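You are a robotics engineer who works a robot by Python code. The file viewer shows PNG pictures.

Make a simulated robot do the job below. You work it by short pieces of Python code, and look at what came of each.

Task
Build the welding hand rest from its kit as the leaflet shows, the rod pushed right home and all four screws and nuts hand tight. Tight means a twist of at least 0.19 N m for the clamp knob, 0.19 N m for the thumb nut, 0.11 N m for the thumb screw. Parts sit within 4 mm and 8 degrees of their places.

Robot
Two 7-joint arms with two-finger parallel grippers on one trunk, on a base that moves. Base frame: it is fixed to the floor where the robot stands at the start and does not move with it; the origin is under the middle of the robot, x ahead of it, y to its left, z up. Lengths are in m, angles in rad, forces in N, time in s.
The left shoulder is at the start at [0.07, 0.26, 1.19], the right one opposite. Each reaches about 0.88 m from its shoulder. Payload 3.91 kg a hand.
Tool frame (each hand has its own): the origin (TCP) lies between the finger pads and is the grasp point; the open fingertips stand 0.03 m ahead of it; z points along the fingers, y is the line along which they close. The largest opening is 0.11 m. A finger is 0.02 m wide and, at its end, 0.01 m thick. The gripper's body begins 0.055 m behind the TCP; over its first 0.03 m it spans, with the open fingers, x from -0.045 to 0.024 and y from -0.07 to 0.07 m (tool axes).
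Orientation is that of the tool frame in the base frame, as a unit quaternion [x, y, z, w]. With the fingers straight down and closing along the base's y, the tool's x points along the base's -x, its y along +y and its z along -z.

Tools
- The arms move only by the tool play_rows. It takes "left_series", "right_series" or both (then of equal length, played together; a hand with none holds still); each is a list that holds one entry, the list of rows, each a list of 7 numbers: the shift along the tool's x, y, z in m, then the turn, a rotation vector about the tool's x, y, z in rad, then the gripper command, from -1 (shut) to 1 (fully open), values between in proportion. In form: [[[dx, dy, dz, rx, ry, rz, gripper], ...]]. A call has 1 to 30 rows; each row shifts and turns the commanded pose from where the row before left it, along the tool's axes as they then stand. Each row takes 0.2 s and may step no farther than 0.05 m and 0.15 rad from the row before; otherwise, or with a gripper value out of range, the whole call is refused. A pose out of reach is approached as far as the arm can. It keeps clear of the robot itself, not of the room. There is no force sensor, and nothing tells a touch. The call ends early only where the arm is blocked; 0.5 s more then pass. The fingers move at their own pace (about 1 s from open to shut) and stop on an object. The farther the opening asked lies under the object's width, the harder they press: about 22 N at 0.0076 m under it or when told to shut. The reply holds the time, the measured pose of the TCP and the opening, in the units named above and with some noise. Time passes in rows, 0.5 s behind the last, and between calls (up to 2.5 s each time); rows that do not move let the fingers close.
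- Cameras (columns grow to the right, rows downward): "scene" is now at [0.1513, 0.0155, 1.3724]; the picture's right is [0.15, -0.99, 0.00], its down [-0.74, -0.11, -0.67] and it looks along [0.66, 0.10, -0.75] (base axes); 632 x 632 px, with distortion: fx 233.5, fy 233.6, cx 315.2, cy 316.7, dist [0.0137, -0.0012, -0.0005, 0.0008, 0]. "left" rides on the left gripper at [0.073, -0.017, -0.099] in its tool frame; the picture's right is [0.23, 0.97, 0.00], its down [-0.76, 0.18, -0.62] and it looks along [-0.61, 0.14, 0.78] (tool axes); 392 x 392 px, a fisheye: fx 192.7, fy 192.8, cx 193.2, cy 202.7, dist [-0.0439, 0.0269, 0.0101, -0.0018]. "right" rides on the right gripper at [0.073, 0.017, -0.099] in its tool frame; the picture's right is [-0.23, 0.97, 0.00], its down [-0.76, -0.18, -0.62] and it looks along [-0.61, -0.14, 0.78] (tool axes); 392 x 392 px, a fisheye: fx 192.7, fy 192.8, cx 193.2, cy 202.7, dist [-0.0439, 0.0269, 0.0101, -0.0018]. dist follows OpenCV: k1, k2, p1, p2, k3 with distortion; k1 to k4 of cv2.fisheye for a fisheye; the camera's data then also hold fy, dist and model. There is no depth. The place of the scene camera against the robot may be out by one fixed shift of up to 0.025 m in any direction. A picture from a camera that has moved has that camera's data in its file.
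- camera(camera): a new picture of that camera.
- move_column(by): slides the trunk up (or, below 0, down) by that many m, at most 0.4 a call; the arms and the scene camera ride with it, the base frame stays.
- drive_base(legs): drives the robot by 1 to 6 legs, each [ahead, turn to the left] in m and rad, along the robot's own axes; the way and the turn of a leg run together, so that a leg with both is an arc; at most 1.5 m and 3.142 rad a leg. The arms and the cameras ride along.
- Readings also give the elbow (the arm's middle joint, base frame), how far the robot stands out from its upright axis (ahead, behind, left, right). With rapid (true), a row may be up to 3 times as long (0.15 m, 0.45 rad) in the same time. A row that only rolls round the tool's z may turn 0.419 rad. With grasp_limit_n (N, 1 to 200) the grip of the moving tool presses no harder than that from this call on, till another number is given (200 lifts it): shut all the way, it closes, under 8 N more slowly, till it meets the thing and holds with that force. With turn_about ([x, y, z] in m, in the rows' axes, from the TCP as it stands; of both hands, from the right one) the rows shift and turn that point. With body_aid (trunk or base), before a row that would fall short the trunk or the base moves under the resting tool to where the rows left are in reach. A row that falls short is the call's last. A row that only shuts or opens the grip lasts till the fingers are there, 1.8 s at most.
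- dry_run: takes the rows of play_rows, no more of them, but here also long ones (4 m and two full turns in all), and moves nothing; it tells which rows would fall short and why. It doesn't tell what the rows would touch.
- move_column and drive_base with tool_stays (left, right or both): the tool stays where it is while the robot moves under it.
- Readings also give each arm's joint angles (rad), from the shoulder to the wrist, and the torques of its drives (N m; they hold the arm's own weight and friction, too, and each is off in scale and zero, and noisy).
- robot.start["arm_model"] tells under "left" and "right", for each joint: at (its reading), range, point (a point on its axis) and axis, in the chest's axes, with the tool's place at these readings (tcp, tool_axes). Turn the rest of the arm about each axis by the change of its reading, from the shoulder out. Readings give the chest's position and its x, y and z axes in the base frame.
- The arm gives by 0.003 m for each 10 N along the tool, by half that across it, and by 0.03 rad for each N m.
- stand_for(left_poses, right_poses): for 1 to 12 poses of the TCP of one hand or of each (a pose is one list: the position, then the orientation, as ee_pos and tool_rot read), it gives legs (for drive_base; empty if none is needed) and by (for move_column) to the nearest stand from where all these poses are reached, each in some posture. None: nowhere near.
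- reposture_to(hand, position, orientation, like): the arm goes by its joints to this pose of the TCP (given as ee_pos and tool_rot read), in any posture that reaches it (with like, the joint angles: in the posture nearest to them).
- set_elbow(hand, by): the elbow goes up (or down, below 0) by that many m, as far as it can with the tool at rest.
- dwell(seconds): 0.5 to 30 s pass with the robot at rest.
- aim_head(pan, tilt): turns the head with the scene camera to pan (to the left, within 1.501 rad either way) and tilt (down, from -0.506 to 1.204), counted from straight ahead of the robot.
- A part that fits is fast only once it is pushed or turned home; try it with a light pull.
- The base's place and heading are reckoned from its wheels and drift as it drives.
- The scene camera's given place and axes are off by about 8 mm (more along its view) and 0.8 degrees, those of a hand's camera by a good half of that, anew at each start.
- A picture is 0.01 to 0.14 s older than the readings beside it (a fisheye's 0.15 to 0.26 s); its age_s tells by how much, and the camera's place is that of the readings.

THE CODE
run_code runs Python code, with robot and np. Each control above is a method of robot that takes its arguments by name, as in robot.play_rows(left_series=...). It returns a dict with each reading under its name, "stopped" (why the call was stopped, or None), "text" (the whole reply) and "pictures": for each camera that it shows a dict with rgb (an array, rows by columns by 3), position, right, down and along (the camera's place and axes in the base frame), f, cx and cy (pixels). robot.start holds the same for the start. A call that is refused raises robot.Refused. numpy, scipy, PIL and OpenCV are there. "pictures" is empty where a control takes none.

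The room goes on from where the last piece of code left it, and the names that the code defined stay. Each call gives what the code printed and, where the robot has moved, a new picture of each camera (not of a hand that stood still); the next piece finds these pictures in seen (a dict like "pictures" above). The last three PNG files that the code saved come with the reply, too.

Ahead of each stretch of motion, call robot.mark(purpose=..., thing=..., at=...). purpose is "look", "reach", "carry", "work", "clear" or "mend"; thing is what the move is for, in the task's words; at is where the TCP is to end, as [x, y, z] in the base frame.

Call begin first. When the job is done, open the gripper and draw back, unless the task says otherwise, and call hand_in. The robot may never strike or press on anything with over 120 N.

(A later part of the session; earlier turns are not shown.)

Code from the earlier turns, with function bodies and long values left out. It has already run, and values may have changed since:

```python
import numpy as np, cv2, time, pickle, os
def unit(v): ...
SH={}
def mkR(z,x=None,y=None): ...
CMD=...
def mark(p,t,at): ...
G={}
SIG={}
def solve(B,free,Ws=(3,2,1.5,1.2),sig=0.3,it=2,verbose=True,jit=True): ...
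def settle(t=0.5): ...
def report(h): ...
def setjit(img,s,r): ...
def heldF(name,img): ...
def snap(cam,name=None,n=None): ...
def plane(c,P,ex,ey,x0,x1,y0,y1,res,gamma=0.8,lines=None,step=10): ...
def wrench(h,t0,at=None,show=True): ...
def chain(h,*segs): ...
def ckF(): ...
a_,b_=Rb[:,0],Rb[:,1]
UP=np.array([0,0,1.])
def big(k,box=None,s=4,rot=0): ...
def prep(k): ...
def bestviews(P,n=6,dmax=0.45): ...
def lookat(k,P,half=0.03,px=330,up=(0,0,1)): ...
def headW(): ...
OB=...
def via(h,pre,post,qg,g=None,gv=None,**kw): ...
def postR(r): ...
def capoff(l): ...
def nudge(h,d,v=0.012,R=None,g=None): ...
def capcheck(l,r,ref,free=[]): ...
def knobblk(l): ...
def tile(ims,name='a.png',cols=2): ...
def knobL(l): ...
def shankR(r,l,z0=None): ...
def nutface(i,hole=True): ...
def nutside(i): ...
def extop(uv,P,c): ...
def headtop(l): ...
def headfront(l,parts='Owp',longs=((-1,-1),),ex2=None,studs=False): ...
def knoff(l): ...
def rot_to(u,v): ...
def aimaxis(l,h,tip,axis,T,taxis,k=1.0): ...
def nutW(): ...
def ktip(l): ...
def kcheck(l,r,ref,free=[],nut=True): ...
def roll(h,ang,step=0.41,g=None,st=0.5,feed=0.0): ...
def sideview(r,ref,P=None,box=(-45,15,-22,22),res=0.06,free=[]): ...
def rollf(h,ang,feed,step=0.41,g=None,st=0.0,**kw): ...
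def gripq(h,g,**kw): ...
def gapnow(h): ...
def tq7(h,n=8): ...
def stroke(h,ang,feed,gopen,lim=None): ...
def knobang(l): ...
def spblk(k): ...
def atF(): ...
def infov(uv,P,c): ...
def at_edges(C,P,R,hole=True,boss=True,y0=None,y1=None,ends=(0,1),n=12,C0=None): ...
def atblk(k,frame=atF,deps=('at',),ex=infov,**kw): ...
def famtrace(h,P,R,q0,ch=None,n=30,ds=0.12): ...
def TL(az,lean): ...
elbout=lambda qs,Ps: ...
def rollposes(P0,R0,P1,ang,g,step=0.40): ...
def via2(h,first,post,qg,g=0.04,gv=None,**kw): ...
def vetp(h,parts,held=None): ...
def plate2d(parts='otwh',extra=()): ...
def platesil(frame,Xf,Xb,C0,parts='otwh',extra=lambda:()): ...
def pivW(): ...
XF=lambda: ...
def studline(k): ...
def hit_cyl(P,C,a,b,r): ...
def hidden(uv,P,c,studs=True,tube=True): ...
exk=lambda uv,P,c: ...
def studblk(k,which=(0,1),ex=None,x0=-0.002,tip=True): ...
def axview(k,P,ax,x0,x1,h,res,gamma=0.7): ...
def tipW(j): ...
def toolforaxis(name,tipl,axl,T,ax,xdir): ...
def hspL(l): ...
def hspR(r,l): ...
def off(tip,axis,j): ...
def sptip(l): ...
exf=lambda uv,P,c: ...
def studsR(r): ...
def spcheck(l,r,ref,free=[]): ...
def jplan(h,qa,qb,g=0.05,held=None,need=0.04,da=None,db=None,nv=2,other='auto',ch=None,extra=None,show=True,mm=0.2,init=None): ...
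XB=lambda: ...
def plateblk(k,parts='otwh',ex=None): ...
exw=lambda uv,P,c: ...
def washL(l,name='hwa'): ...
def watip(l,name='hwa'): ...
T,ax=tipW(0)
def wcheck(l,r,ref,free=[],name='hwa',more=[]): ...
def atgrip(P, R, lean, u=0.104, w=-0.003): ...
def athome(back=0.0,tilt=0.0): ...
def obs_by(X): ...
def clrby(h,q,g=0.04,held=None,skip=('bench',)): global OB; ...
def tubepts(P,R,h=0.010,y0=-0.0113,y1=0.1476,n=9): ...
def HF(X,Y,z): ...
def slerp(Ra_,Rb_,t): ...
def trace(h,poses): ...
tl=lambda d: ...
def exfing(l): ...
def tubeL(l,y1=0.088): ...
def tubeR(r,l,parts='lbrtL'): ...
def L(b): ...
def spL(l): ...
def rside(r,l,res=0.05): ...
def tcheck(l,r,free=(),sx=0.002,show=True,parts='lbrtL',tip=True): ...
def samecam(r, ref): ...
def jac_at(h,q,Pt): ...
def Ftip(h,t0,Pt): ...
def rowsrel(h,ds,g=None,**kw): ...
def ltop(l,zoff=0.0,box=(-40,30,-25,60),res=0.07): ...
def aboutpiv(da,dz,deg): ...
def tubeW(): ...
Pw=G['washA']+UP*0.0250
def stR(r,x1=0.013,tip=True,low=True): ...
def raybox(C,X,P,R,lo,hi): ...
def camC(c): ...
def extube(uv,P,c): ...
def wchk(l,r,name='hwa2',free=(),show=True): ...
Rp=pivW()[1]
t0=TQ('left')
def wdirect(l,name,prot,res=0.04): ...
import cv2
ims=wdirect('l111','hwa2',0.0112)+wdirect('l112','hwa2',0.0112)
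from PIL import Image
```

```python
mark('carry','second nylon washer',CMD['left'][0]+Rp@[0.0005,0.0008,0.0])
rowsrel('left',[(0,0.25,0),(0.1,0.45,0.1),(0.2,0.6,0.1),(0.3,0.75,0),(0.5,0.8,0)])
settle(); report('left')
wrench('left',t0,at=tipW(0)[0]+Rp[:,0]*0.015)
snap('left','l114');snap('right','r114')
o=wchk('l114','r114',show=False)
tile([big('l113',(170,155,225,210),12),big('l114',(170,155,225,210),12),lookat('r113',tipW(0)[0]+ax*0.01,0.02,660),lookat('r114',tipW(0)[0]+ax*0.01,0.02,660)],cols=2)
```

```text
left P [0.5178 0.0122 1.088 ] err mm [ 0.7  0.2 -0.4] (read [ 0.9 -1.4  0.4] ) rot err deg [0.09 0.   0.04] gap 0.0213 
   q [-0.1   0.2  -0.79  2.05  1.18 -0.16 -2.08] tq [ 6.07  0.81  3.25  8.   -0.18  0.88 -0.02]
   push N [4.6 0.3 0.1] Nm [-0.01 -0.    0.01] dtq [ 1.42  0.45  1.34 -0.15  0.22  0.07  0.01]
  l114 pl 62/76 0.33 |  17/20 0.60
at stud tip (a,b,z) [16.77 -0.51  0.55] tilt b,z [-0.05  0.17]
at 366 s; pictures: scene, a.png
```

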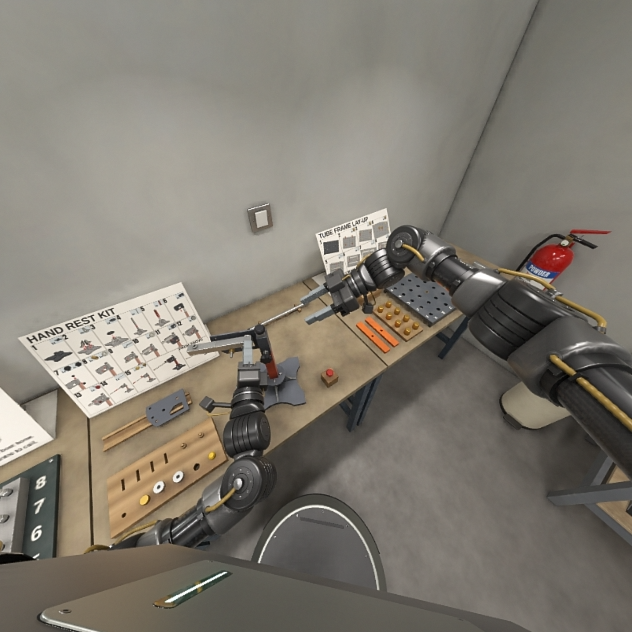

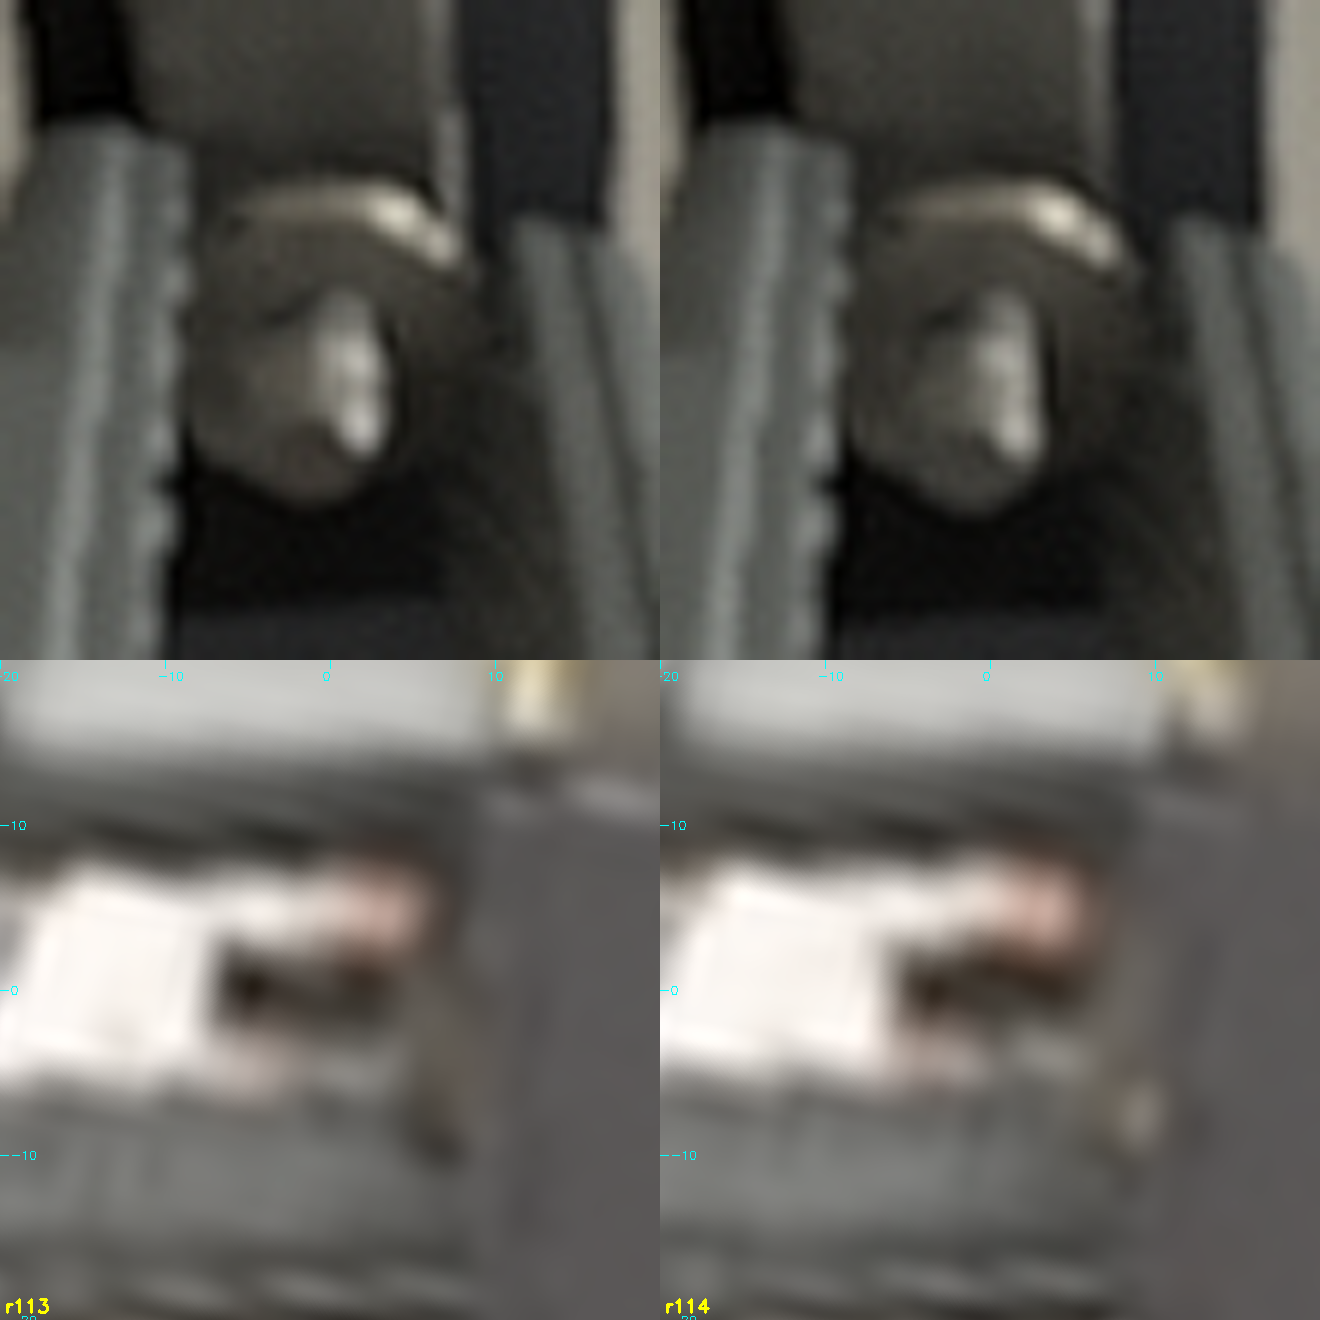

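```python
def axpic(l,x0=-12,x1=50,res=0.05,gamma=0.6):
    prep(l); t,a=tipW(0); C=camC(SH[l]); v=t+a*0.02-C; n=unit(np.cross(a,v)); n=n*np.sign(n[2]) if abs(n[2])>0.5 else n
    return plane(SH[l],t,a,n,x0,x1,-9,9,res,gamma=gamma,step=2)
for l in ('l87',):
    setjit(l,0.003,0.002); solve(L(plateblk(l,ex=lambda uv,P,c: exw(uv,P,c)|infov(uv,P,c))),[])
for l in ('l90','l92'):
    setjit(l,0.003,0.002); solve(L(plateblk(l,ex=lambda uv,P,c: (uv[:,1]>160)|infov(uv,P,c))),[])
tile([axpic('l109'),axpic('l87'),axpic('l92'),axpic('l114'),axpic('l97'),axpic('l98')],cols=2)
```

```text
l87 pl 73/76 0.22
  l90 pl 52/76 0.26
  l92 pl 52/76 0.23
at 366 s; pictures: a.png
```

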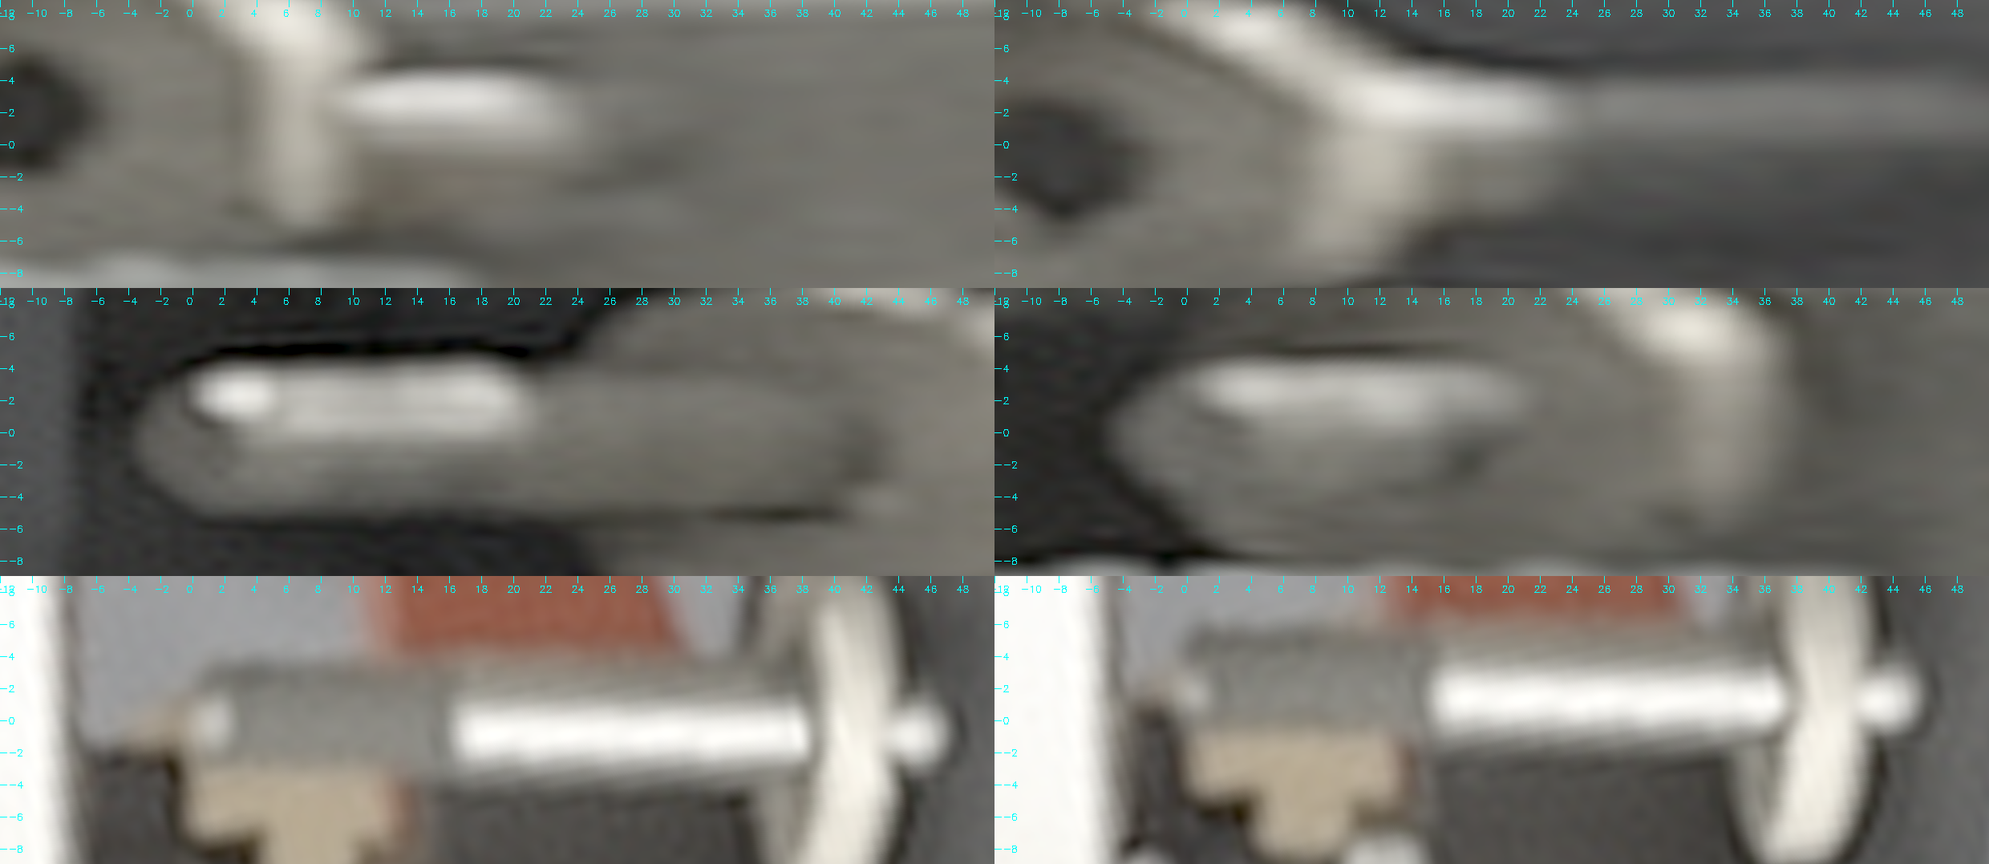

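```python
mark('carry','second nylon washer',CMD['left'][0]+Rp@[0.0,-0.0002,-0.0008])
rowsrel('left',[(-0.5,-0.1,-0.2),(-0.5,-0.2,-0.45),(-0.4,-0.25,-0.7),(-0.2,-0.25,-0.9),(0,-0.2,-0.85)])
settle(); report('left')
wrench('left',t0,at=tipW(0)[0]+Rp[:,0]*0.015)
snap('left','l115');snap('right','r115')
o=wchk('l115','r115',show=False)
tile([big('l114',(170,155,225,210),12),big('l115',(170,155,225,210),12),lookat('r114',tipW(0)[0]+ax*0.01,0.02,660),lookat('r115',tipW(0)[0]+ax*0.01,0.02,660)],cols=2)
```

```text
left P [0.5175 0.0119 1.0875] err mm [0.4 0.1 0. ] (read [ 1.6 -1.5 -1.4] ) rot err deg [ 0.09 -0.09  0.03] gap 0.0213 
   q [-0.1   0.2  -0.79  2.04  1.18 -0.16 -2.07] tq [ 5.71  0.34  2.22  8.11 -0.36  0.82 -0.02]
   push N [ 1.7 -0.2  0. ] Nm [-0.01  0.01  0.03] dtq [ 1.06 -0.02  0.31 -0.04  0.04  0.01  0.01]
  l115 pl 59/76 0.26 |  15/20 0.62
at stud tip (a,b,z) [18.9  -0.89 -0.65] tilt b,z [-0.05  0.25]
at 368 s; pictures: scene, a.png
```

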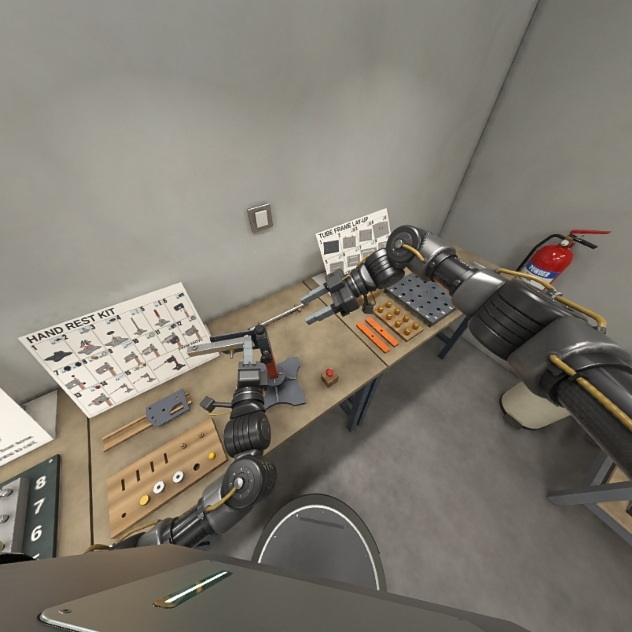

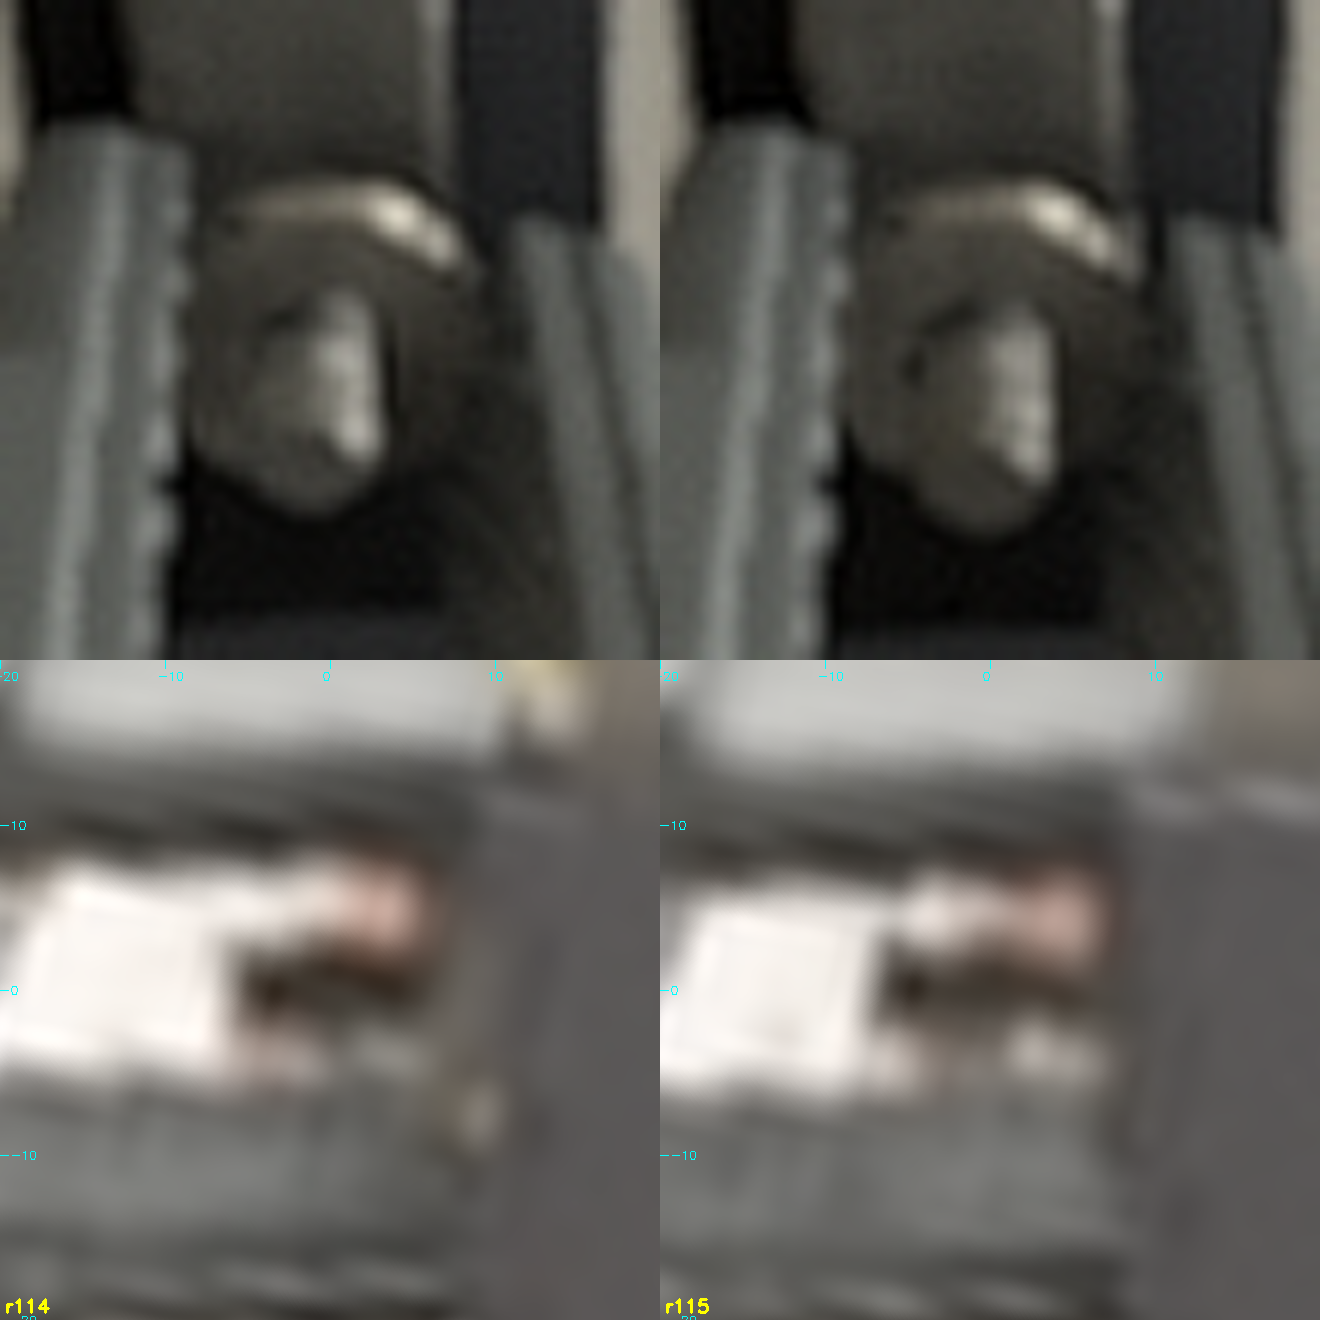

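```python
mark('carry','second nylon washer',CMD['left'][0]+Rp@[0.0035,0,0.0002])
rowsrel('left',[(1.2,0,0.1),(2.4,0,0.2),(3.5,0,0.2)])
settle(); report('left')
wrench('left',t0,at=tipW(0)[0]+Rp[:,0]*0.02)
snap('left','l116');snap('right','r116')
o=wchk('l116','r116',show=False)
tile([big('l116',(170,155,225,210),12),lookat('r116',tipW(0)[0]+ax*0.01,0.02,660)],cols=2)
```

```text
left P [0.5207 0.0116 1.0876] err mm [ 0.1  0.2 -0.1] (read [ 0.3  0.4 -1.1] ) rot err deg [ 0.02 -0.09 -0.01] gap 0.0213 
   q [-0.1   0.2  -0.79  2.04  1.18 -0.17 -2.07] tq [ 6.75  1.01  3.32  7.99 -0.17  0.87 -0.02]
   push N [5.5 0.1 0.1] Nm [-0.01  0.    0.02] dtq [ 2.1   0.65  1.41 -0.16  0.23  0.06  0.01]
  l116 pl 59/76 0.29 |  15/20 0.72
at stud tip (a,b,z) [20.   -0.32 -0.16] tilt b,z [-0.11  0.2 ]
at 369 s; pictures: scene, a.png
```

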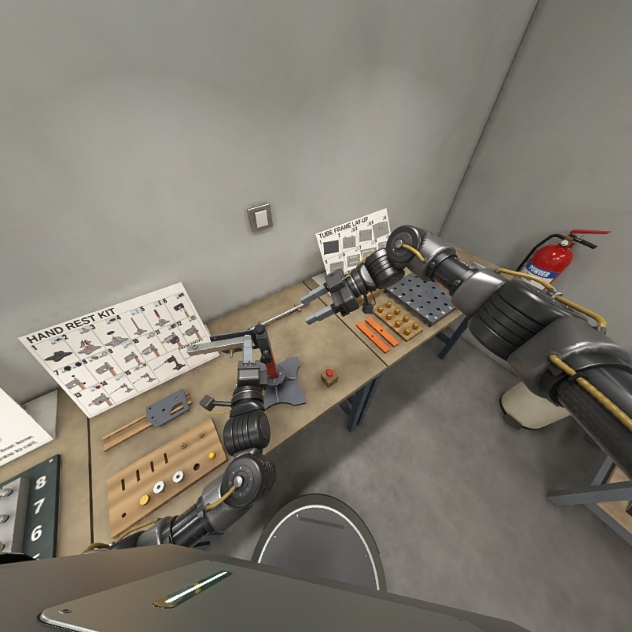

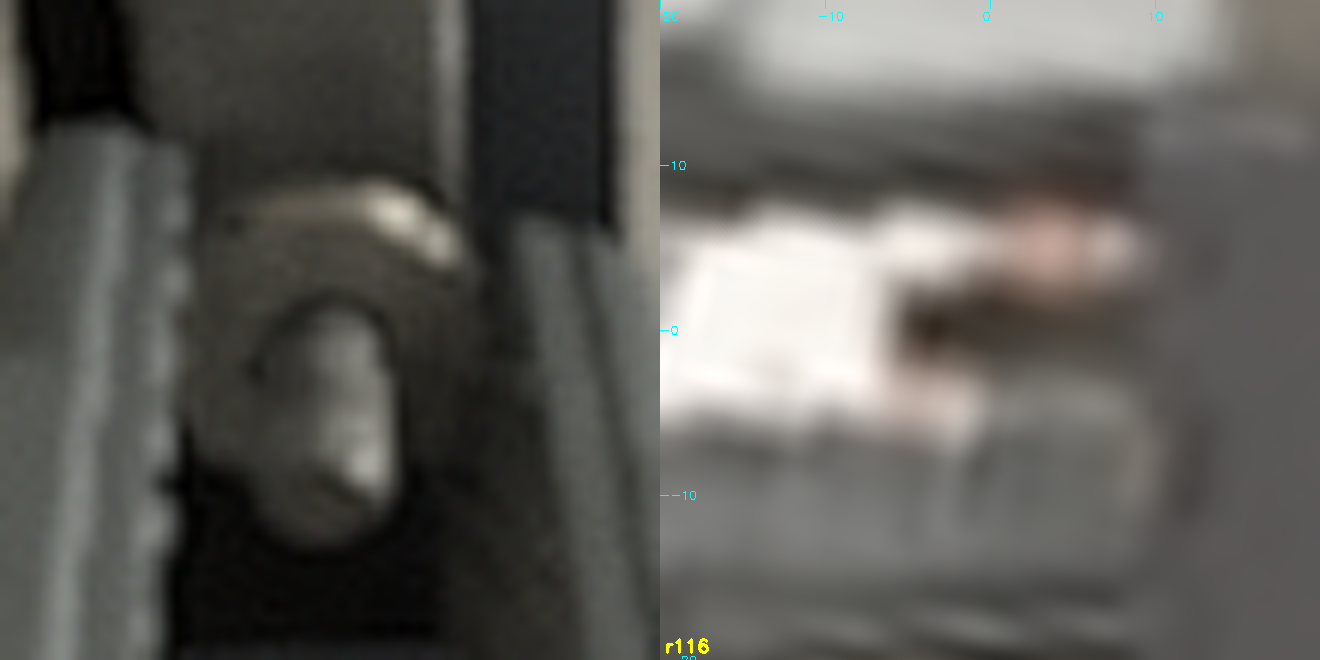

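```python
mark('clear','second nylon washer',CMD['left'][0]-Rp[:,0]*0.05)
rowsrel('left',[(-0.8,0,0)])
gripq('left',0.032)
snap('left','l117')
Pk_,Rk_=ckF(); print(Pk_,Rk_)
for n in ('ckS','ckH','ckW','ckP','ck','pO','pW','pH','pT'): print(n,G[n],SIG[n])
p2=plate2d('otwh'); print(type(p2),[np.shape(x) for x in p2])
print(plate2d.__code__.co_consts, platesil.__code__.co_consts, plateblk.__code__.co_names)
print(bestviews(Pk_+Rk_@[0,0.035,-0.017],n=12,dmax=0.45))
tile([big('l117',(150,140,240,220),8)])
```

```text
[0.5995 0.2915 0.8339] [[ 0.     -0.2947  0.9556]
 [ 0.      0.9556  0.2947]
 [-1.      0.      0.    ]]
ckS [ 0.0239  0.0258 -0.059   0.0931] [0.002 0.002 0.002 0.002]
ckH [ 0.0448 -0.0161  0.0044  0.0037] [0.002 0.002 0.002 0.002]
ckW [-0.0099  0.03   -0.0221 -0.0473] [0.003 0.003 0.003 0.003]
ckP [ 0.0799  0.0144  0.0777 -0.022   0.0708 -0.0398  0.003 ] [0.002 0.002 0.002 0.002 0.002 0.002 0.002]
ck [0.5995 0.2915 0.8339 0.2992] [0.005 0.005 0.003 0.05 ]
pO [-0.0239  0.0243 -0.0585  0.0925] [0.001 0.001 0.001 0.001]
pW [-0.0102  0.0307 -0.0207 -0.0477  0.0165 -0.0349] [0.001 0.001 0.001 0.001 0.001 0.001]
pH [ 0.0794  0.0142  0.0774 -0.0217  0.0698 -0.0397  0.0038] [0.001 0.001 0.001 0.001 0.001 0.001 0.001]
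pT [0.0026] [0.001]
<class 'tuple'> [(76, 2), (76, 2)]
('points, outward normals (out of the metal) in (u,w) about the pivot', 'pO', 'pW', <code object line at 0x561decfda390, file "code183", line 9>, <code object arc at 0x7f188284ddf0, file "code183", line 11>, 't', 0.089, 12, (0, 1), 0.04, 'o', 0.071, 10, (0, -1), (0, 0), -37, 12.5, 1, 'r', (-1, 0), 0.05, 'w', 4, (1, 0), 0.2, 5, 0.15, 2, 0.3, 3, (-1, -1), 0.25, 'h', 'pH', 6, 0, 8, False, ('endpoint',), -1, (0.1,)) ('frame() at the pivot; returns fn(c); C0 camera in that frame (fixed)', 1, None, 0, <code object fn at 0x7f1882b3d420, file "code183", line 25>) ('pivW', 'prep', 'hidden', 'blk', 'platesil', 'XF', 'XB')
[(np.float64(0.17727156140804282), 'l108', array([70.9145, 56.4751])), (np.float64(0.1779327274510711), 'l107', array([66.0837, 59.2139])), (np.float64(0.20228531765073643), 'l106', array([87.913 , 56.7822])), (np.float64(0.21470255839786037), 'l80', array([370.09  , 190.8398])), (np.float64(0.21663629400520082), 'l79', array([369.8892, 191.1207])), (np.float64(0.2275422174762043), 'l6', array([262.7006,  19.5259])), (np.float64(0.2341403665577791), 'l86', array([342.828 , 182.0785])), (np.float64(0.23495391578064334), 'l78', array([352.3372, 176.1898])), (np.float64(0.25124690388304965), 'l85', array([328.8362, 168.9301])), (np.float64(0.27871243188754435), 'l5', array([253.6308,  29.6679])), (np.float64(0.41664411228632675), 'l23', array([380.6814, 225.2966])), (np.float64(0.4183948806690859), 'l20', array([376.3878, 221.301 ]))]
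at 370 s; pictures: scene, left, a.png
```

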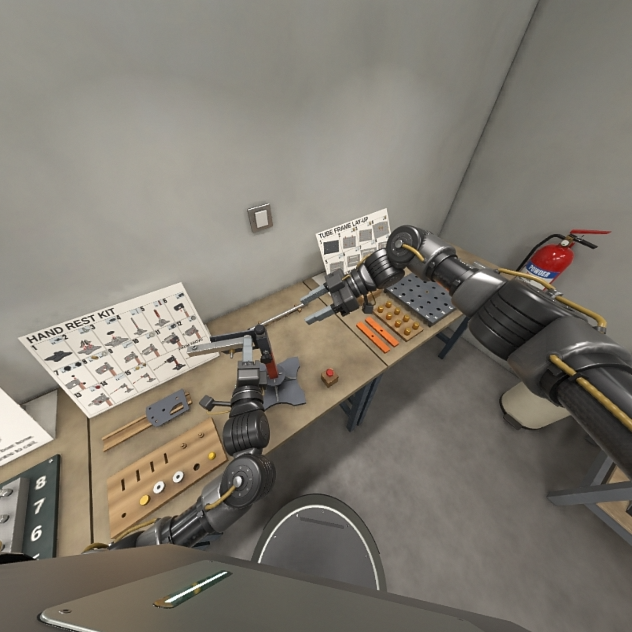

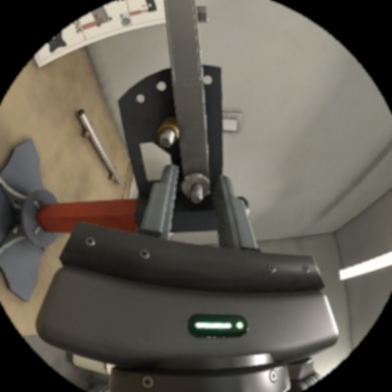

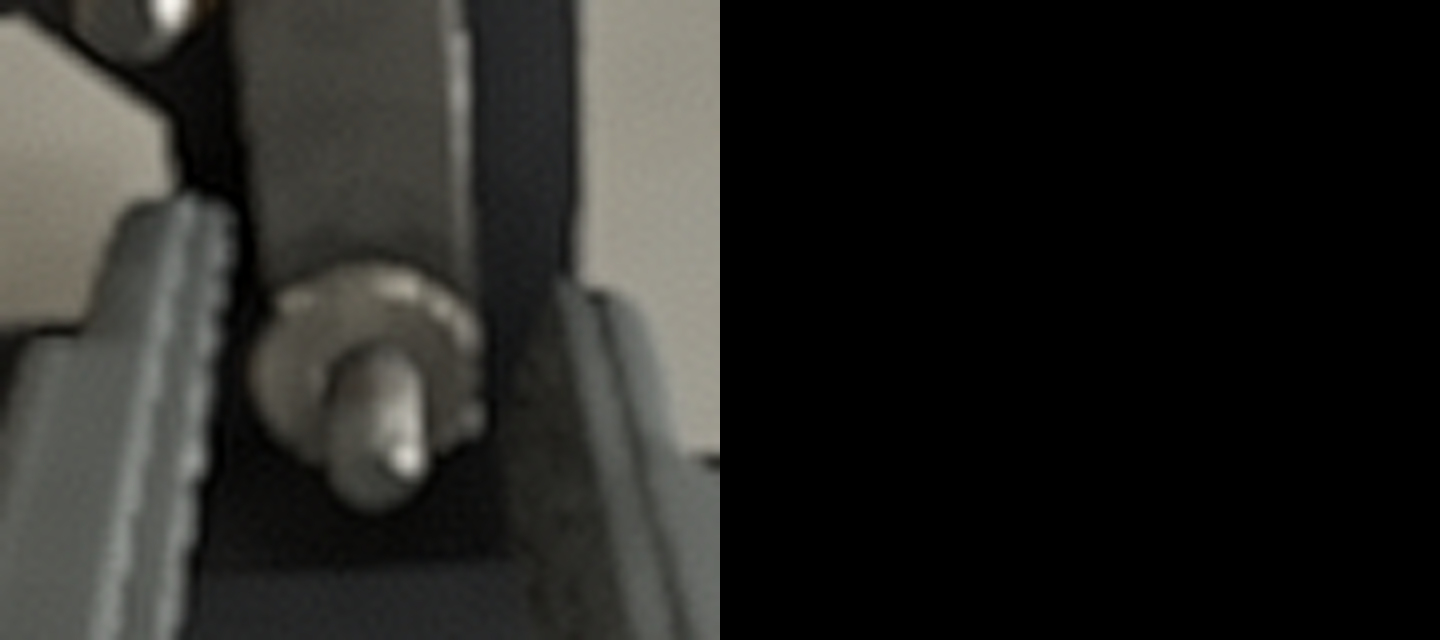

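```python
ims=[]
for k in ('l106','l107','l108','l80','l86','l6'):
    prep(k)
    ims.append(plane(SH[k],Pk_,-Rk_[:,1],Rk_[:,2],-125,55,-85,50,0.28,gamma=0.8,step=10))
tile(ims,cols=3)
```

```text
at 370 s; pictures: a.png
```

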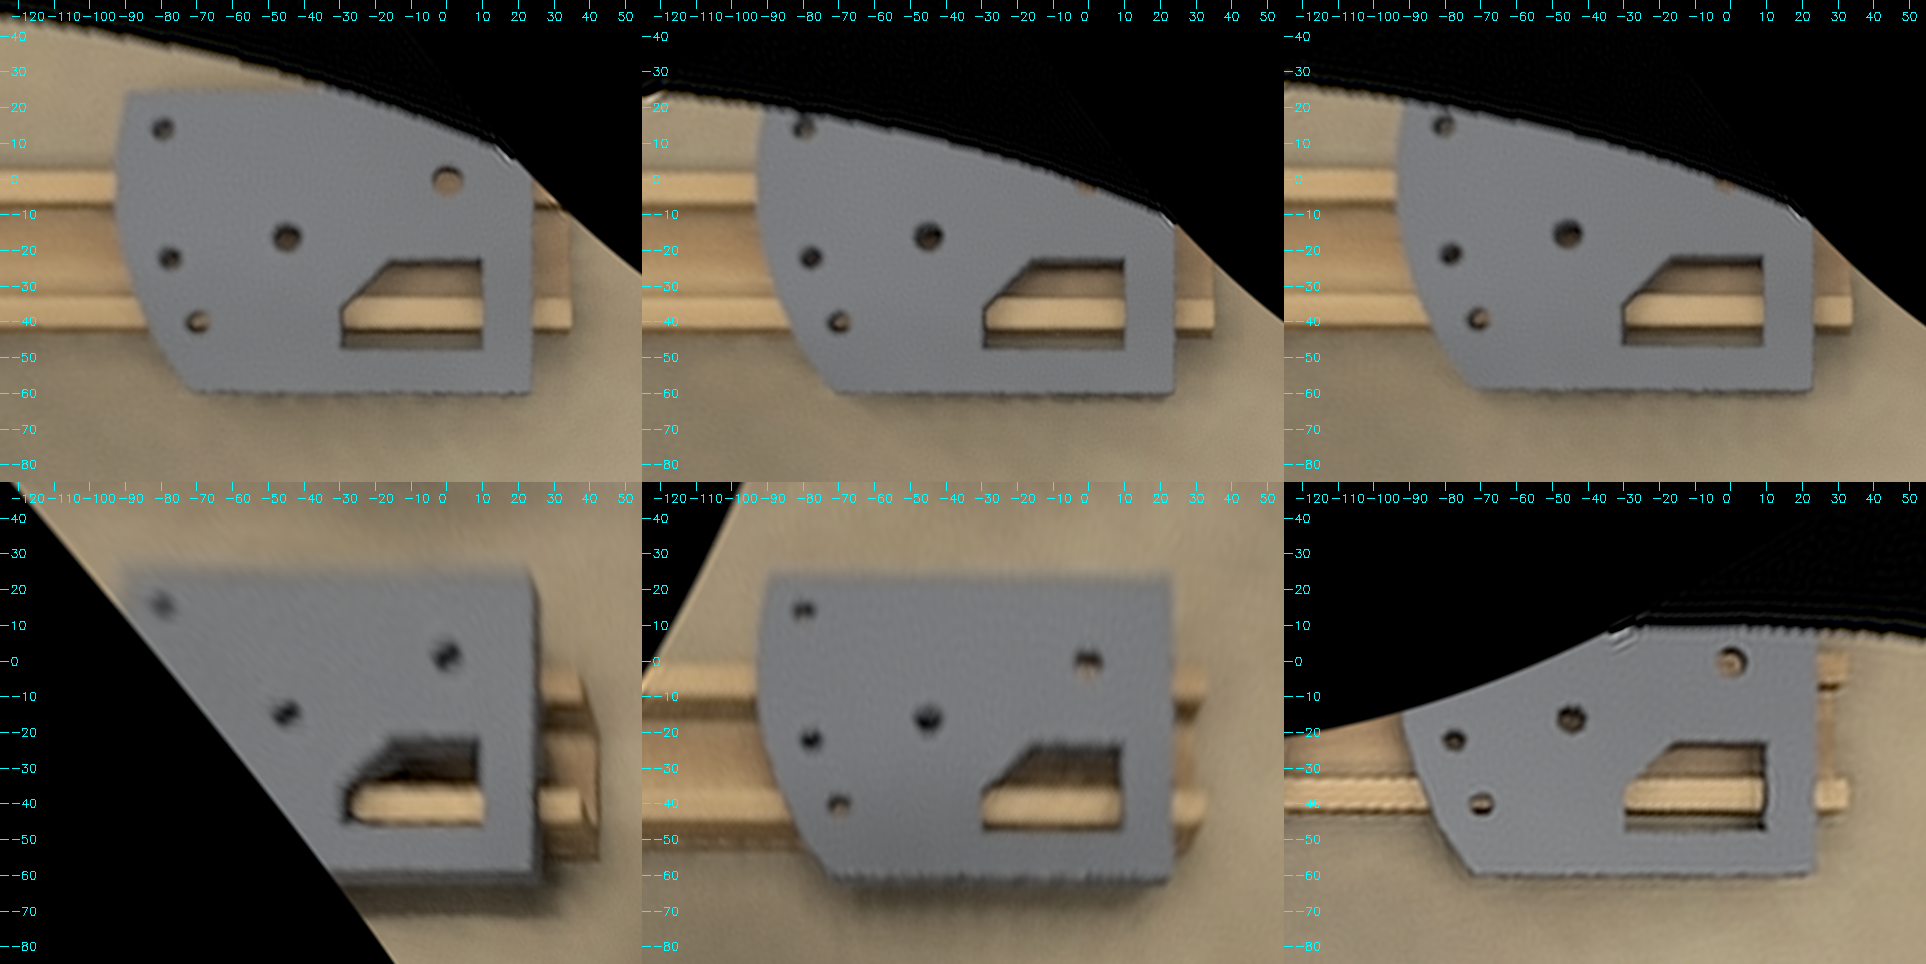

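```python
for n in ('knobS','knobL','knH','hdS','hdB','hpT'): print(n,G[n])
hw_,Rh=headW()
Pkn=hw_+Rh@[-0.042,0,0.019]
ims=[]
for k in ('l77','l81','l82','l83','l84','l87','l97','l98','l103','l105','r97','s106'):
    try: ims.append(lookat(k,Pkn,0.04,400))
    except Exception as e: print(k,e)
tile(ims,cols=4)
```

```text
knobS [0.0143 0.0016 0.01  ]
knobL [0.017  0.0321 0.004 ]
knH [ 0.003  -0.0003]
hdS [0.0134 0.0804 0.0131 0.0387 0.0617]
hdB [0.0032]
hpT [0.0851]
at 370 s; pictures: a.png
```

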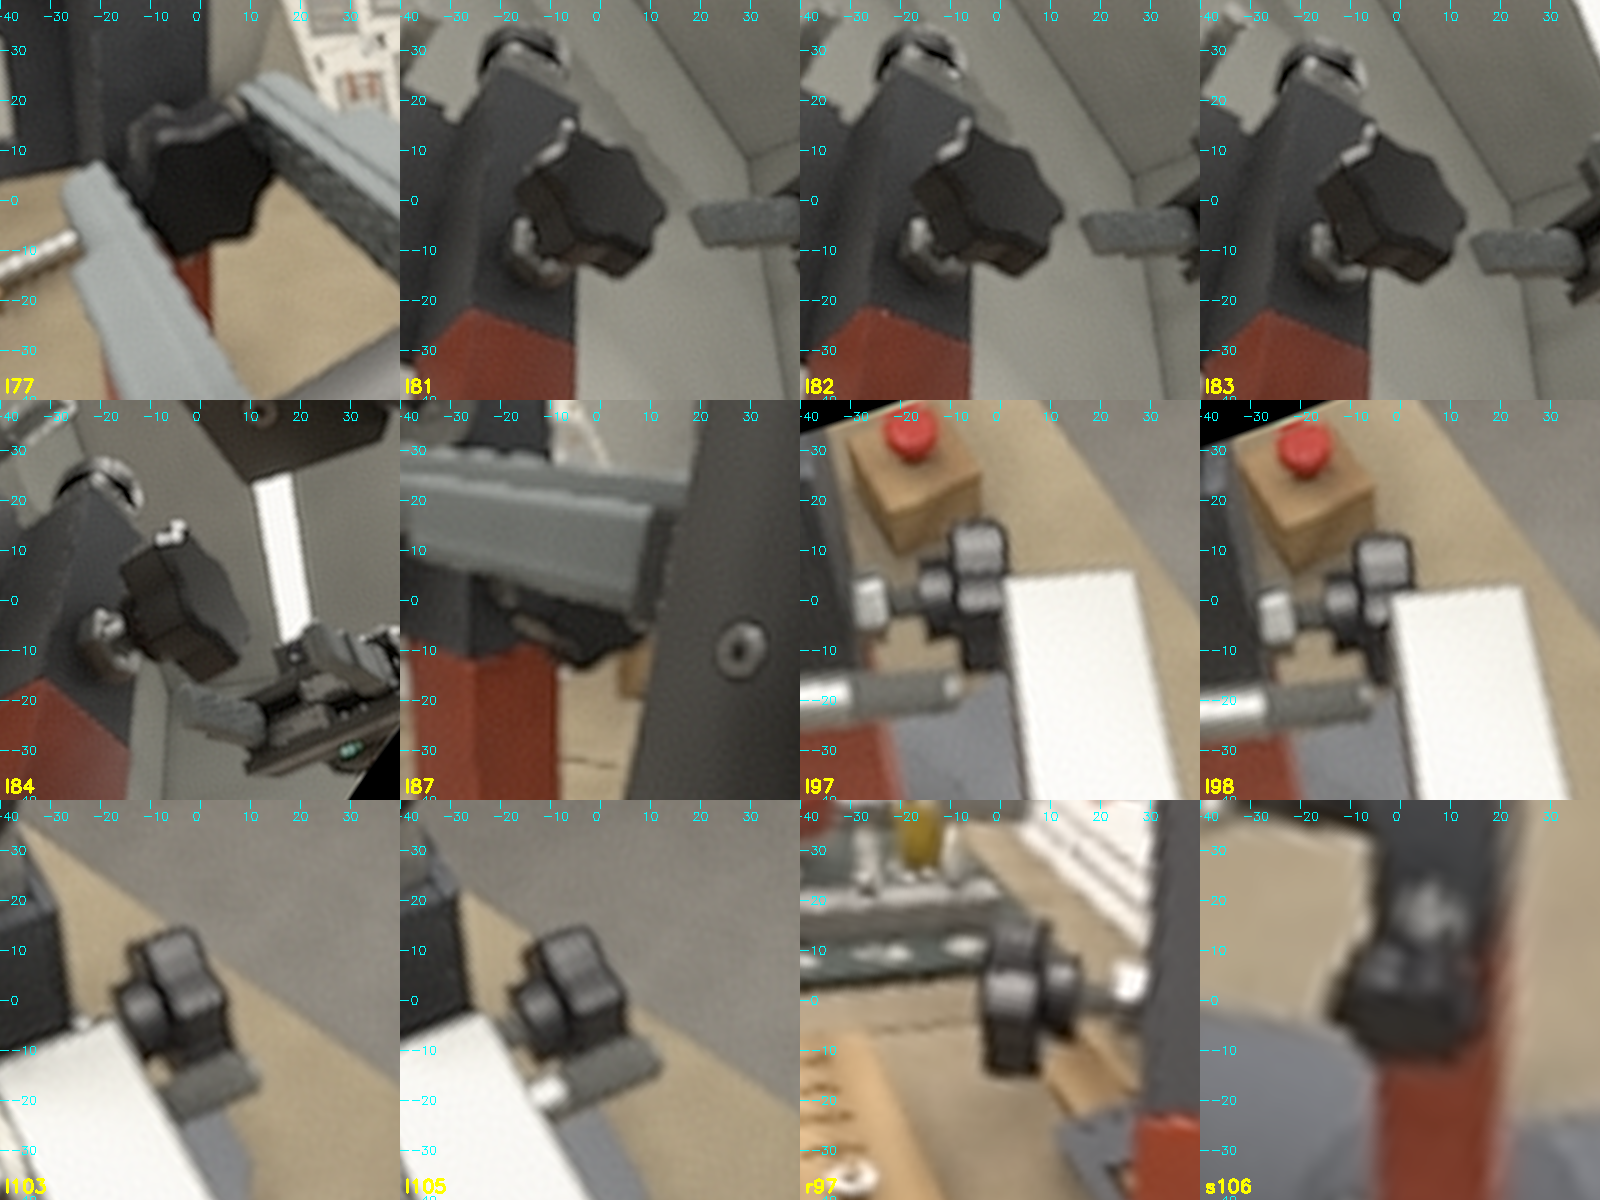

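```python
for k in ('l81','l82','l83','l84'):
    setjit(k,0.003,0.002)
    try: solve(L(plateblk(k,ex=lambda uv,P,c: infov(uv,P,c)|((abs(uv[:,0]-196)<32)&(uv[:,1]>150)))),[])
    except Exception as e: print(e)
ims=[]
for k in ('l81','l83','l84'):
    prep(k)
    im=plane(SH[k],hw_+Rh@[-0.0445,0,0.019],-Rh[:,1],Rh[:,2],-26,26,-26,26,0.08,gamma=0.5,step=5)
    ims.append(im)
# side views: planes through the knob's axis, square to the line of sight
for k in ('l97','l103','r97'):
    prep(k); Pq=hw_+Rh@[0,0,0.019]; a=Rh[:,0]; v=Pq-a*0.04-camC(SH[k]); n=unit(np.cross(a,v)); print(k,n@Rh)
    ims.append(plane(SH[k],Pq,a,n,-56,-4,-26,26,0.08,gamma=0.6,step=5))
tile(ims,cols=3)
```

```text
l81 pl 69/76 0.24
  l82 pl 62/76 0.24
  l83 pl 61/76 0.21
  l84 pl 61/76 0.32
l97 [ 0.      0.8678 -0.497 ]
l103 [-0.      0.8658 -0.5004]
r97 [0.     0.3536 0.9354]
at 370 s; pictures: a.png
```

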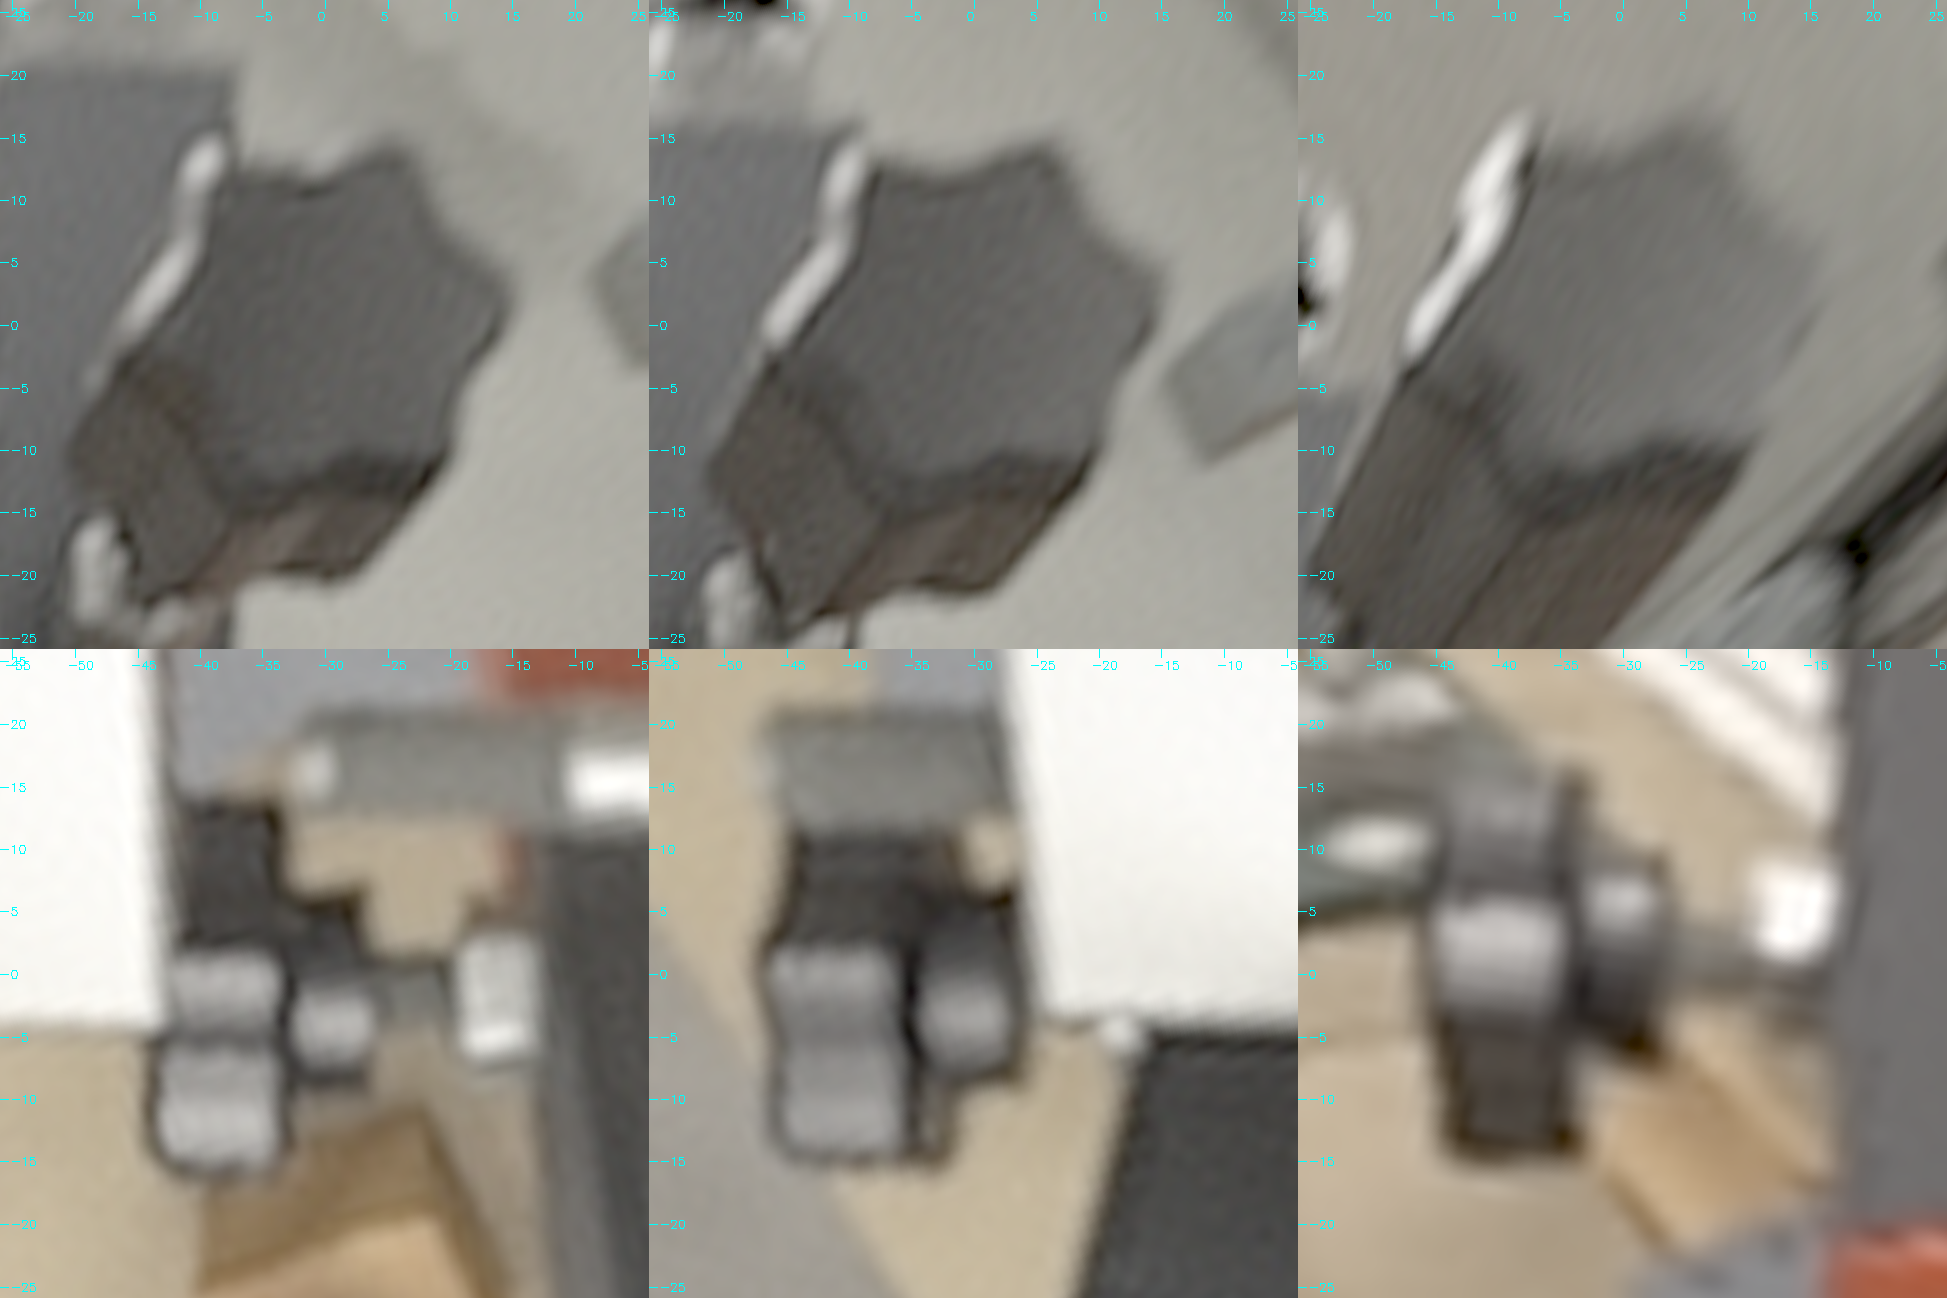

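```python
def ckgrip(P,R,u=0.030,depth=0.020):
    # P,R: cheek frame (origin pivot hole on its front face, X into the plate)
    return P+R@np.array([-depth,u,-0.0172]), mkR(R[:,0],x=R[:,1])
Pk_,Rk_=ckF()
Pg,Rg=ckgrip(Pk_,Rk_); hov=Pg+UP*0.03
print(Pg,Rg)
Pc,Rc_,_=CMD['left']
pre=[(Pc-Rp[:,0]*0.045,Rc_,0.034,0.02)]
post=[(Pg+UP*0.07,Rg,0.102,0.03),(hov,Rg,0.102)]
OB['sp']=OB['sp']
for init in ([(0.44,0.10,1.03),(0.50,0.23,0.97)],):
    W=via('left',pre,post,np.array([0.7,1.1,-1.4,1.6,-0.9,-0.4,1.2]),g=0.07,need=0.04,init=init)
    parts=chain('left',(W[:1],dict(v=0.03,w=0.135)),(W[1:],dict(v=0.04,w=0.135)))
    vetp('left',parts)
    print([round(p[2],3) for p in sum(parts,[])])
```

```text
[0.5742 0.3151 0.8539] [[-0.2947  0.9556  0.    ]
 [ 0.9556  0.2947  0.    ]
 [ 0.      0.     -1.    ]]
   [-0.19  0.18 -0.85  2.12  1.21 -0.07 -2.13] m 0.25 clr 0.027 [0.475 0.016 1.088] [ 0.99 -0.11  0.  ]
   [-0.16  0.58 -1.1   2.2   1.27 -0.18 -1.72] m 0.20 clr 0.039 [0.459 0.058 1.062] [ 0.93 -0.36 -0.08]
   [-0.06  0.94 -1.35  2.26  1.23 -0.29 -1.28] m 0.24 clr 0.050 [0.455 0.111 1.042] [ 0.82 -0.52 -0.25]
   [ 0.17  1.23 -1.57  2.28  1.01 -0.4  -0.8 ] m 0.24 clr 0.051 [0.469 0.151 1.034] [ 0.68 -0.59 -0.43]
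   [ 0.53  1.41 -1.76  2.24  0.6  -0.48 -0.29] m 0.27 clr 0.046 [0.494 0.187 1.023] [ 0.56 -0.55 -0.62]
   [ 0.87  1.48 -1.89  2.15  0.13 -0.51  0.19] m 0.37 clr 0.057 [0.526 0.235 1.004] [ 0.48 -0.4  -0.78]
   [ 1.09  1.46 -1.95  2.   -0.27 -0.45  0.57] m 0.51 clr 0.071 [0.553 0.28  0.977] [ 0.38 -0.25 -0.89]
   [ 1.17  1.35 -1.96  1.81 -0.58 -0.32  0.87] m 0.61 clr 0.048 [0.569 0.306 0.947] [ 0.21 -0.11 -0.97]
   [ 1.18  1.2  -1.93  1.6  -0.85 -0.16  1.12] m 0.62 clr 0.034 [0.574 0.315 0.924] [ 0. -0. -1.]
22 rows dry ok | end [ 0.4   1.07 -0.8   1.41 -1.16 -0.4   0.8 ] min margin 0.23 clr [ 0.    0.02  0.02  0.03  0.04  0.04  0.05  0.06  0.07  0.06  0.06  0.07  0.06  0.07  0.08  0.07  0.06  0.05  0.04  0.03  0.01 -0.01]
[np.float64(0.033), np.float64(0.034), np.float64(0.034), np.float64(0.034), np.float64(0.034), np.float64(0.034), np.float64(0.034), np.float64(0.034), np.float64(0.034), np.float64(0.034), np.float64(0.034), np.float64(0.034), np.float64(0.034), np.float64(0.034), np.float64(0.034), np.float64(0.034), np.float64(0.034), np.float64(0.034), np.float64(0.049), np.float64(0.089), np.float64(0.102), np.float64(0.102)]
at 370 s; pictures: scene
```

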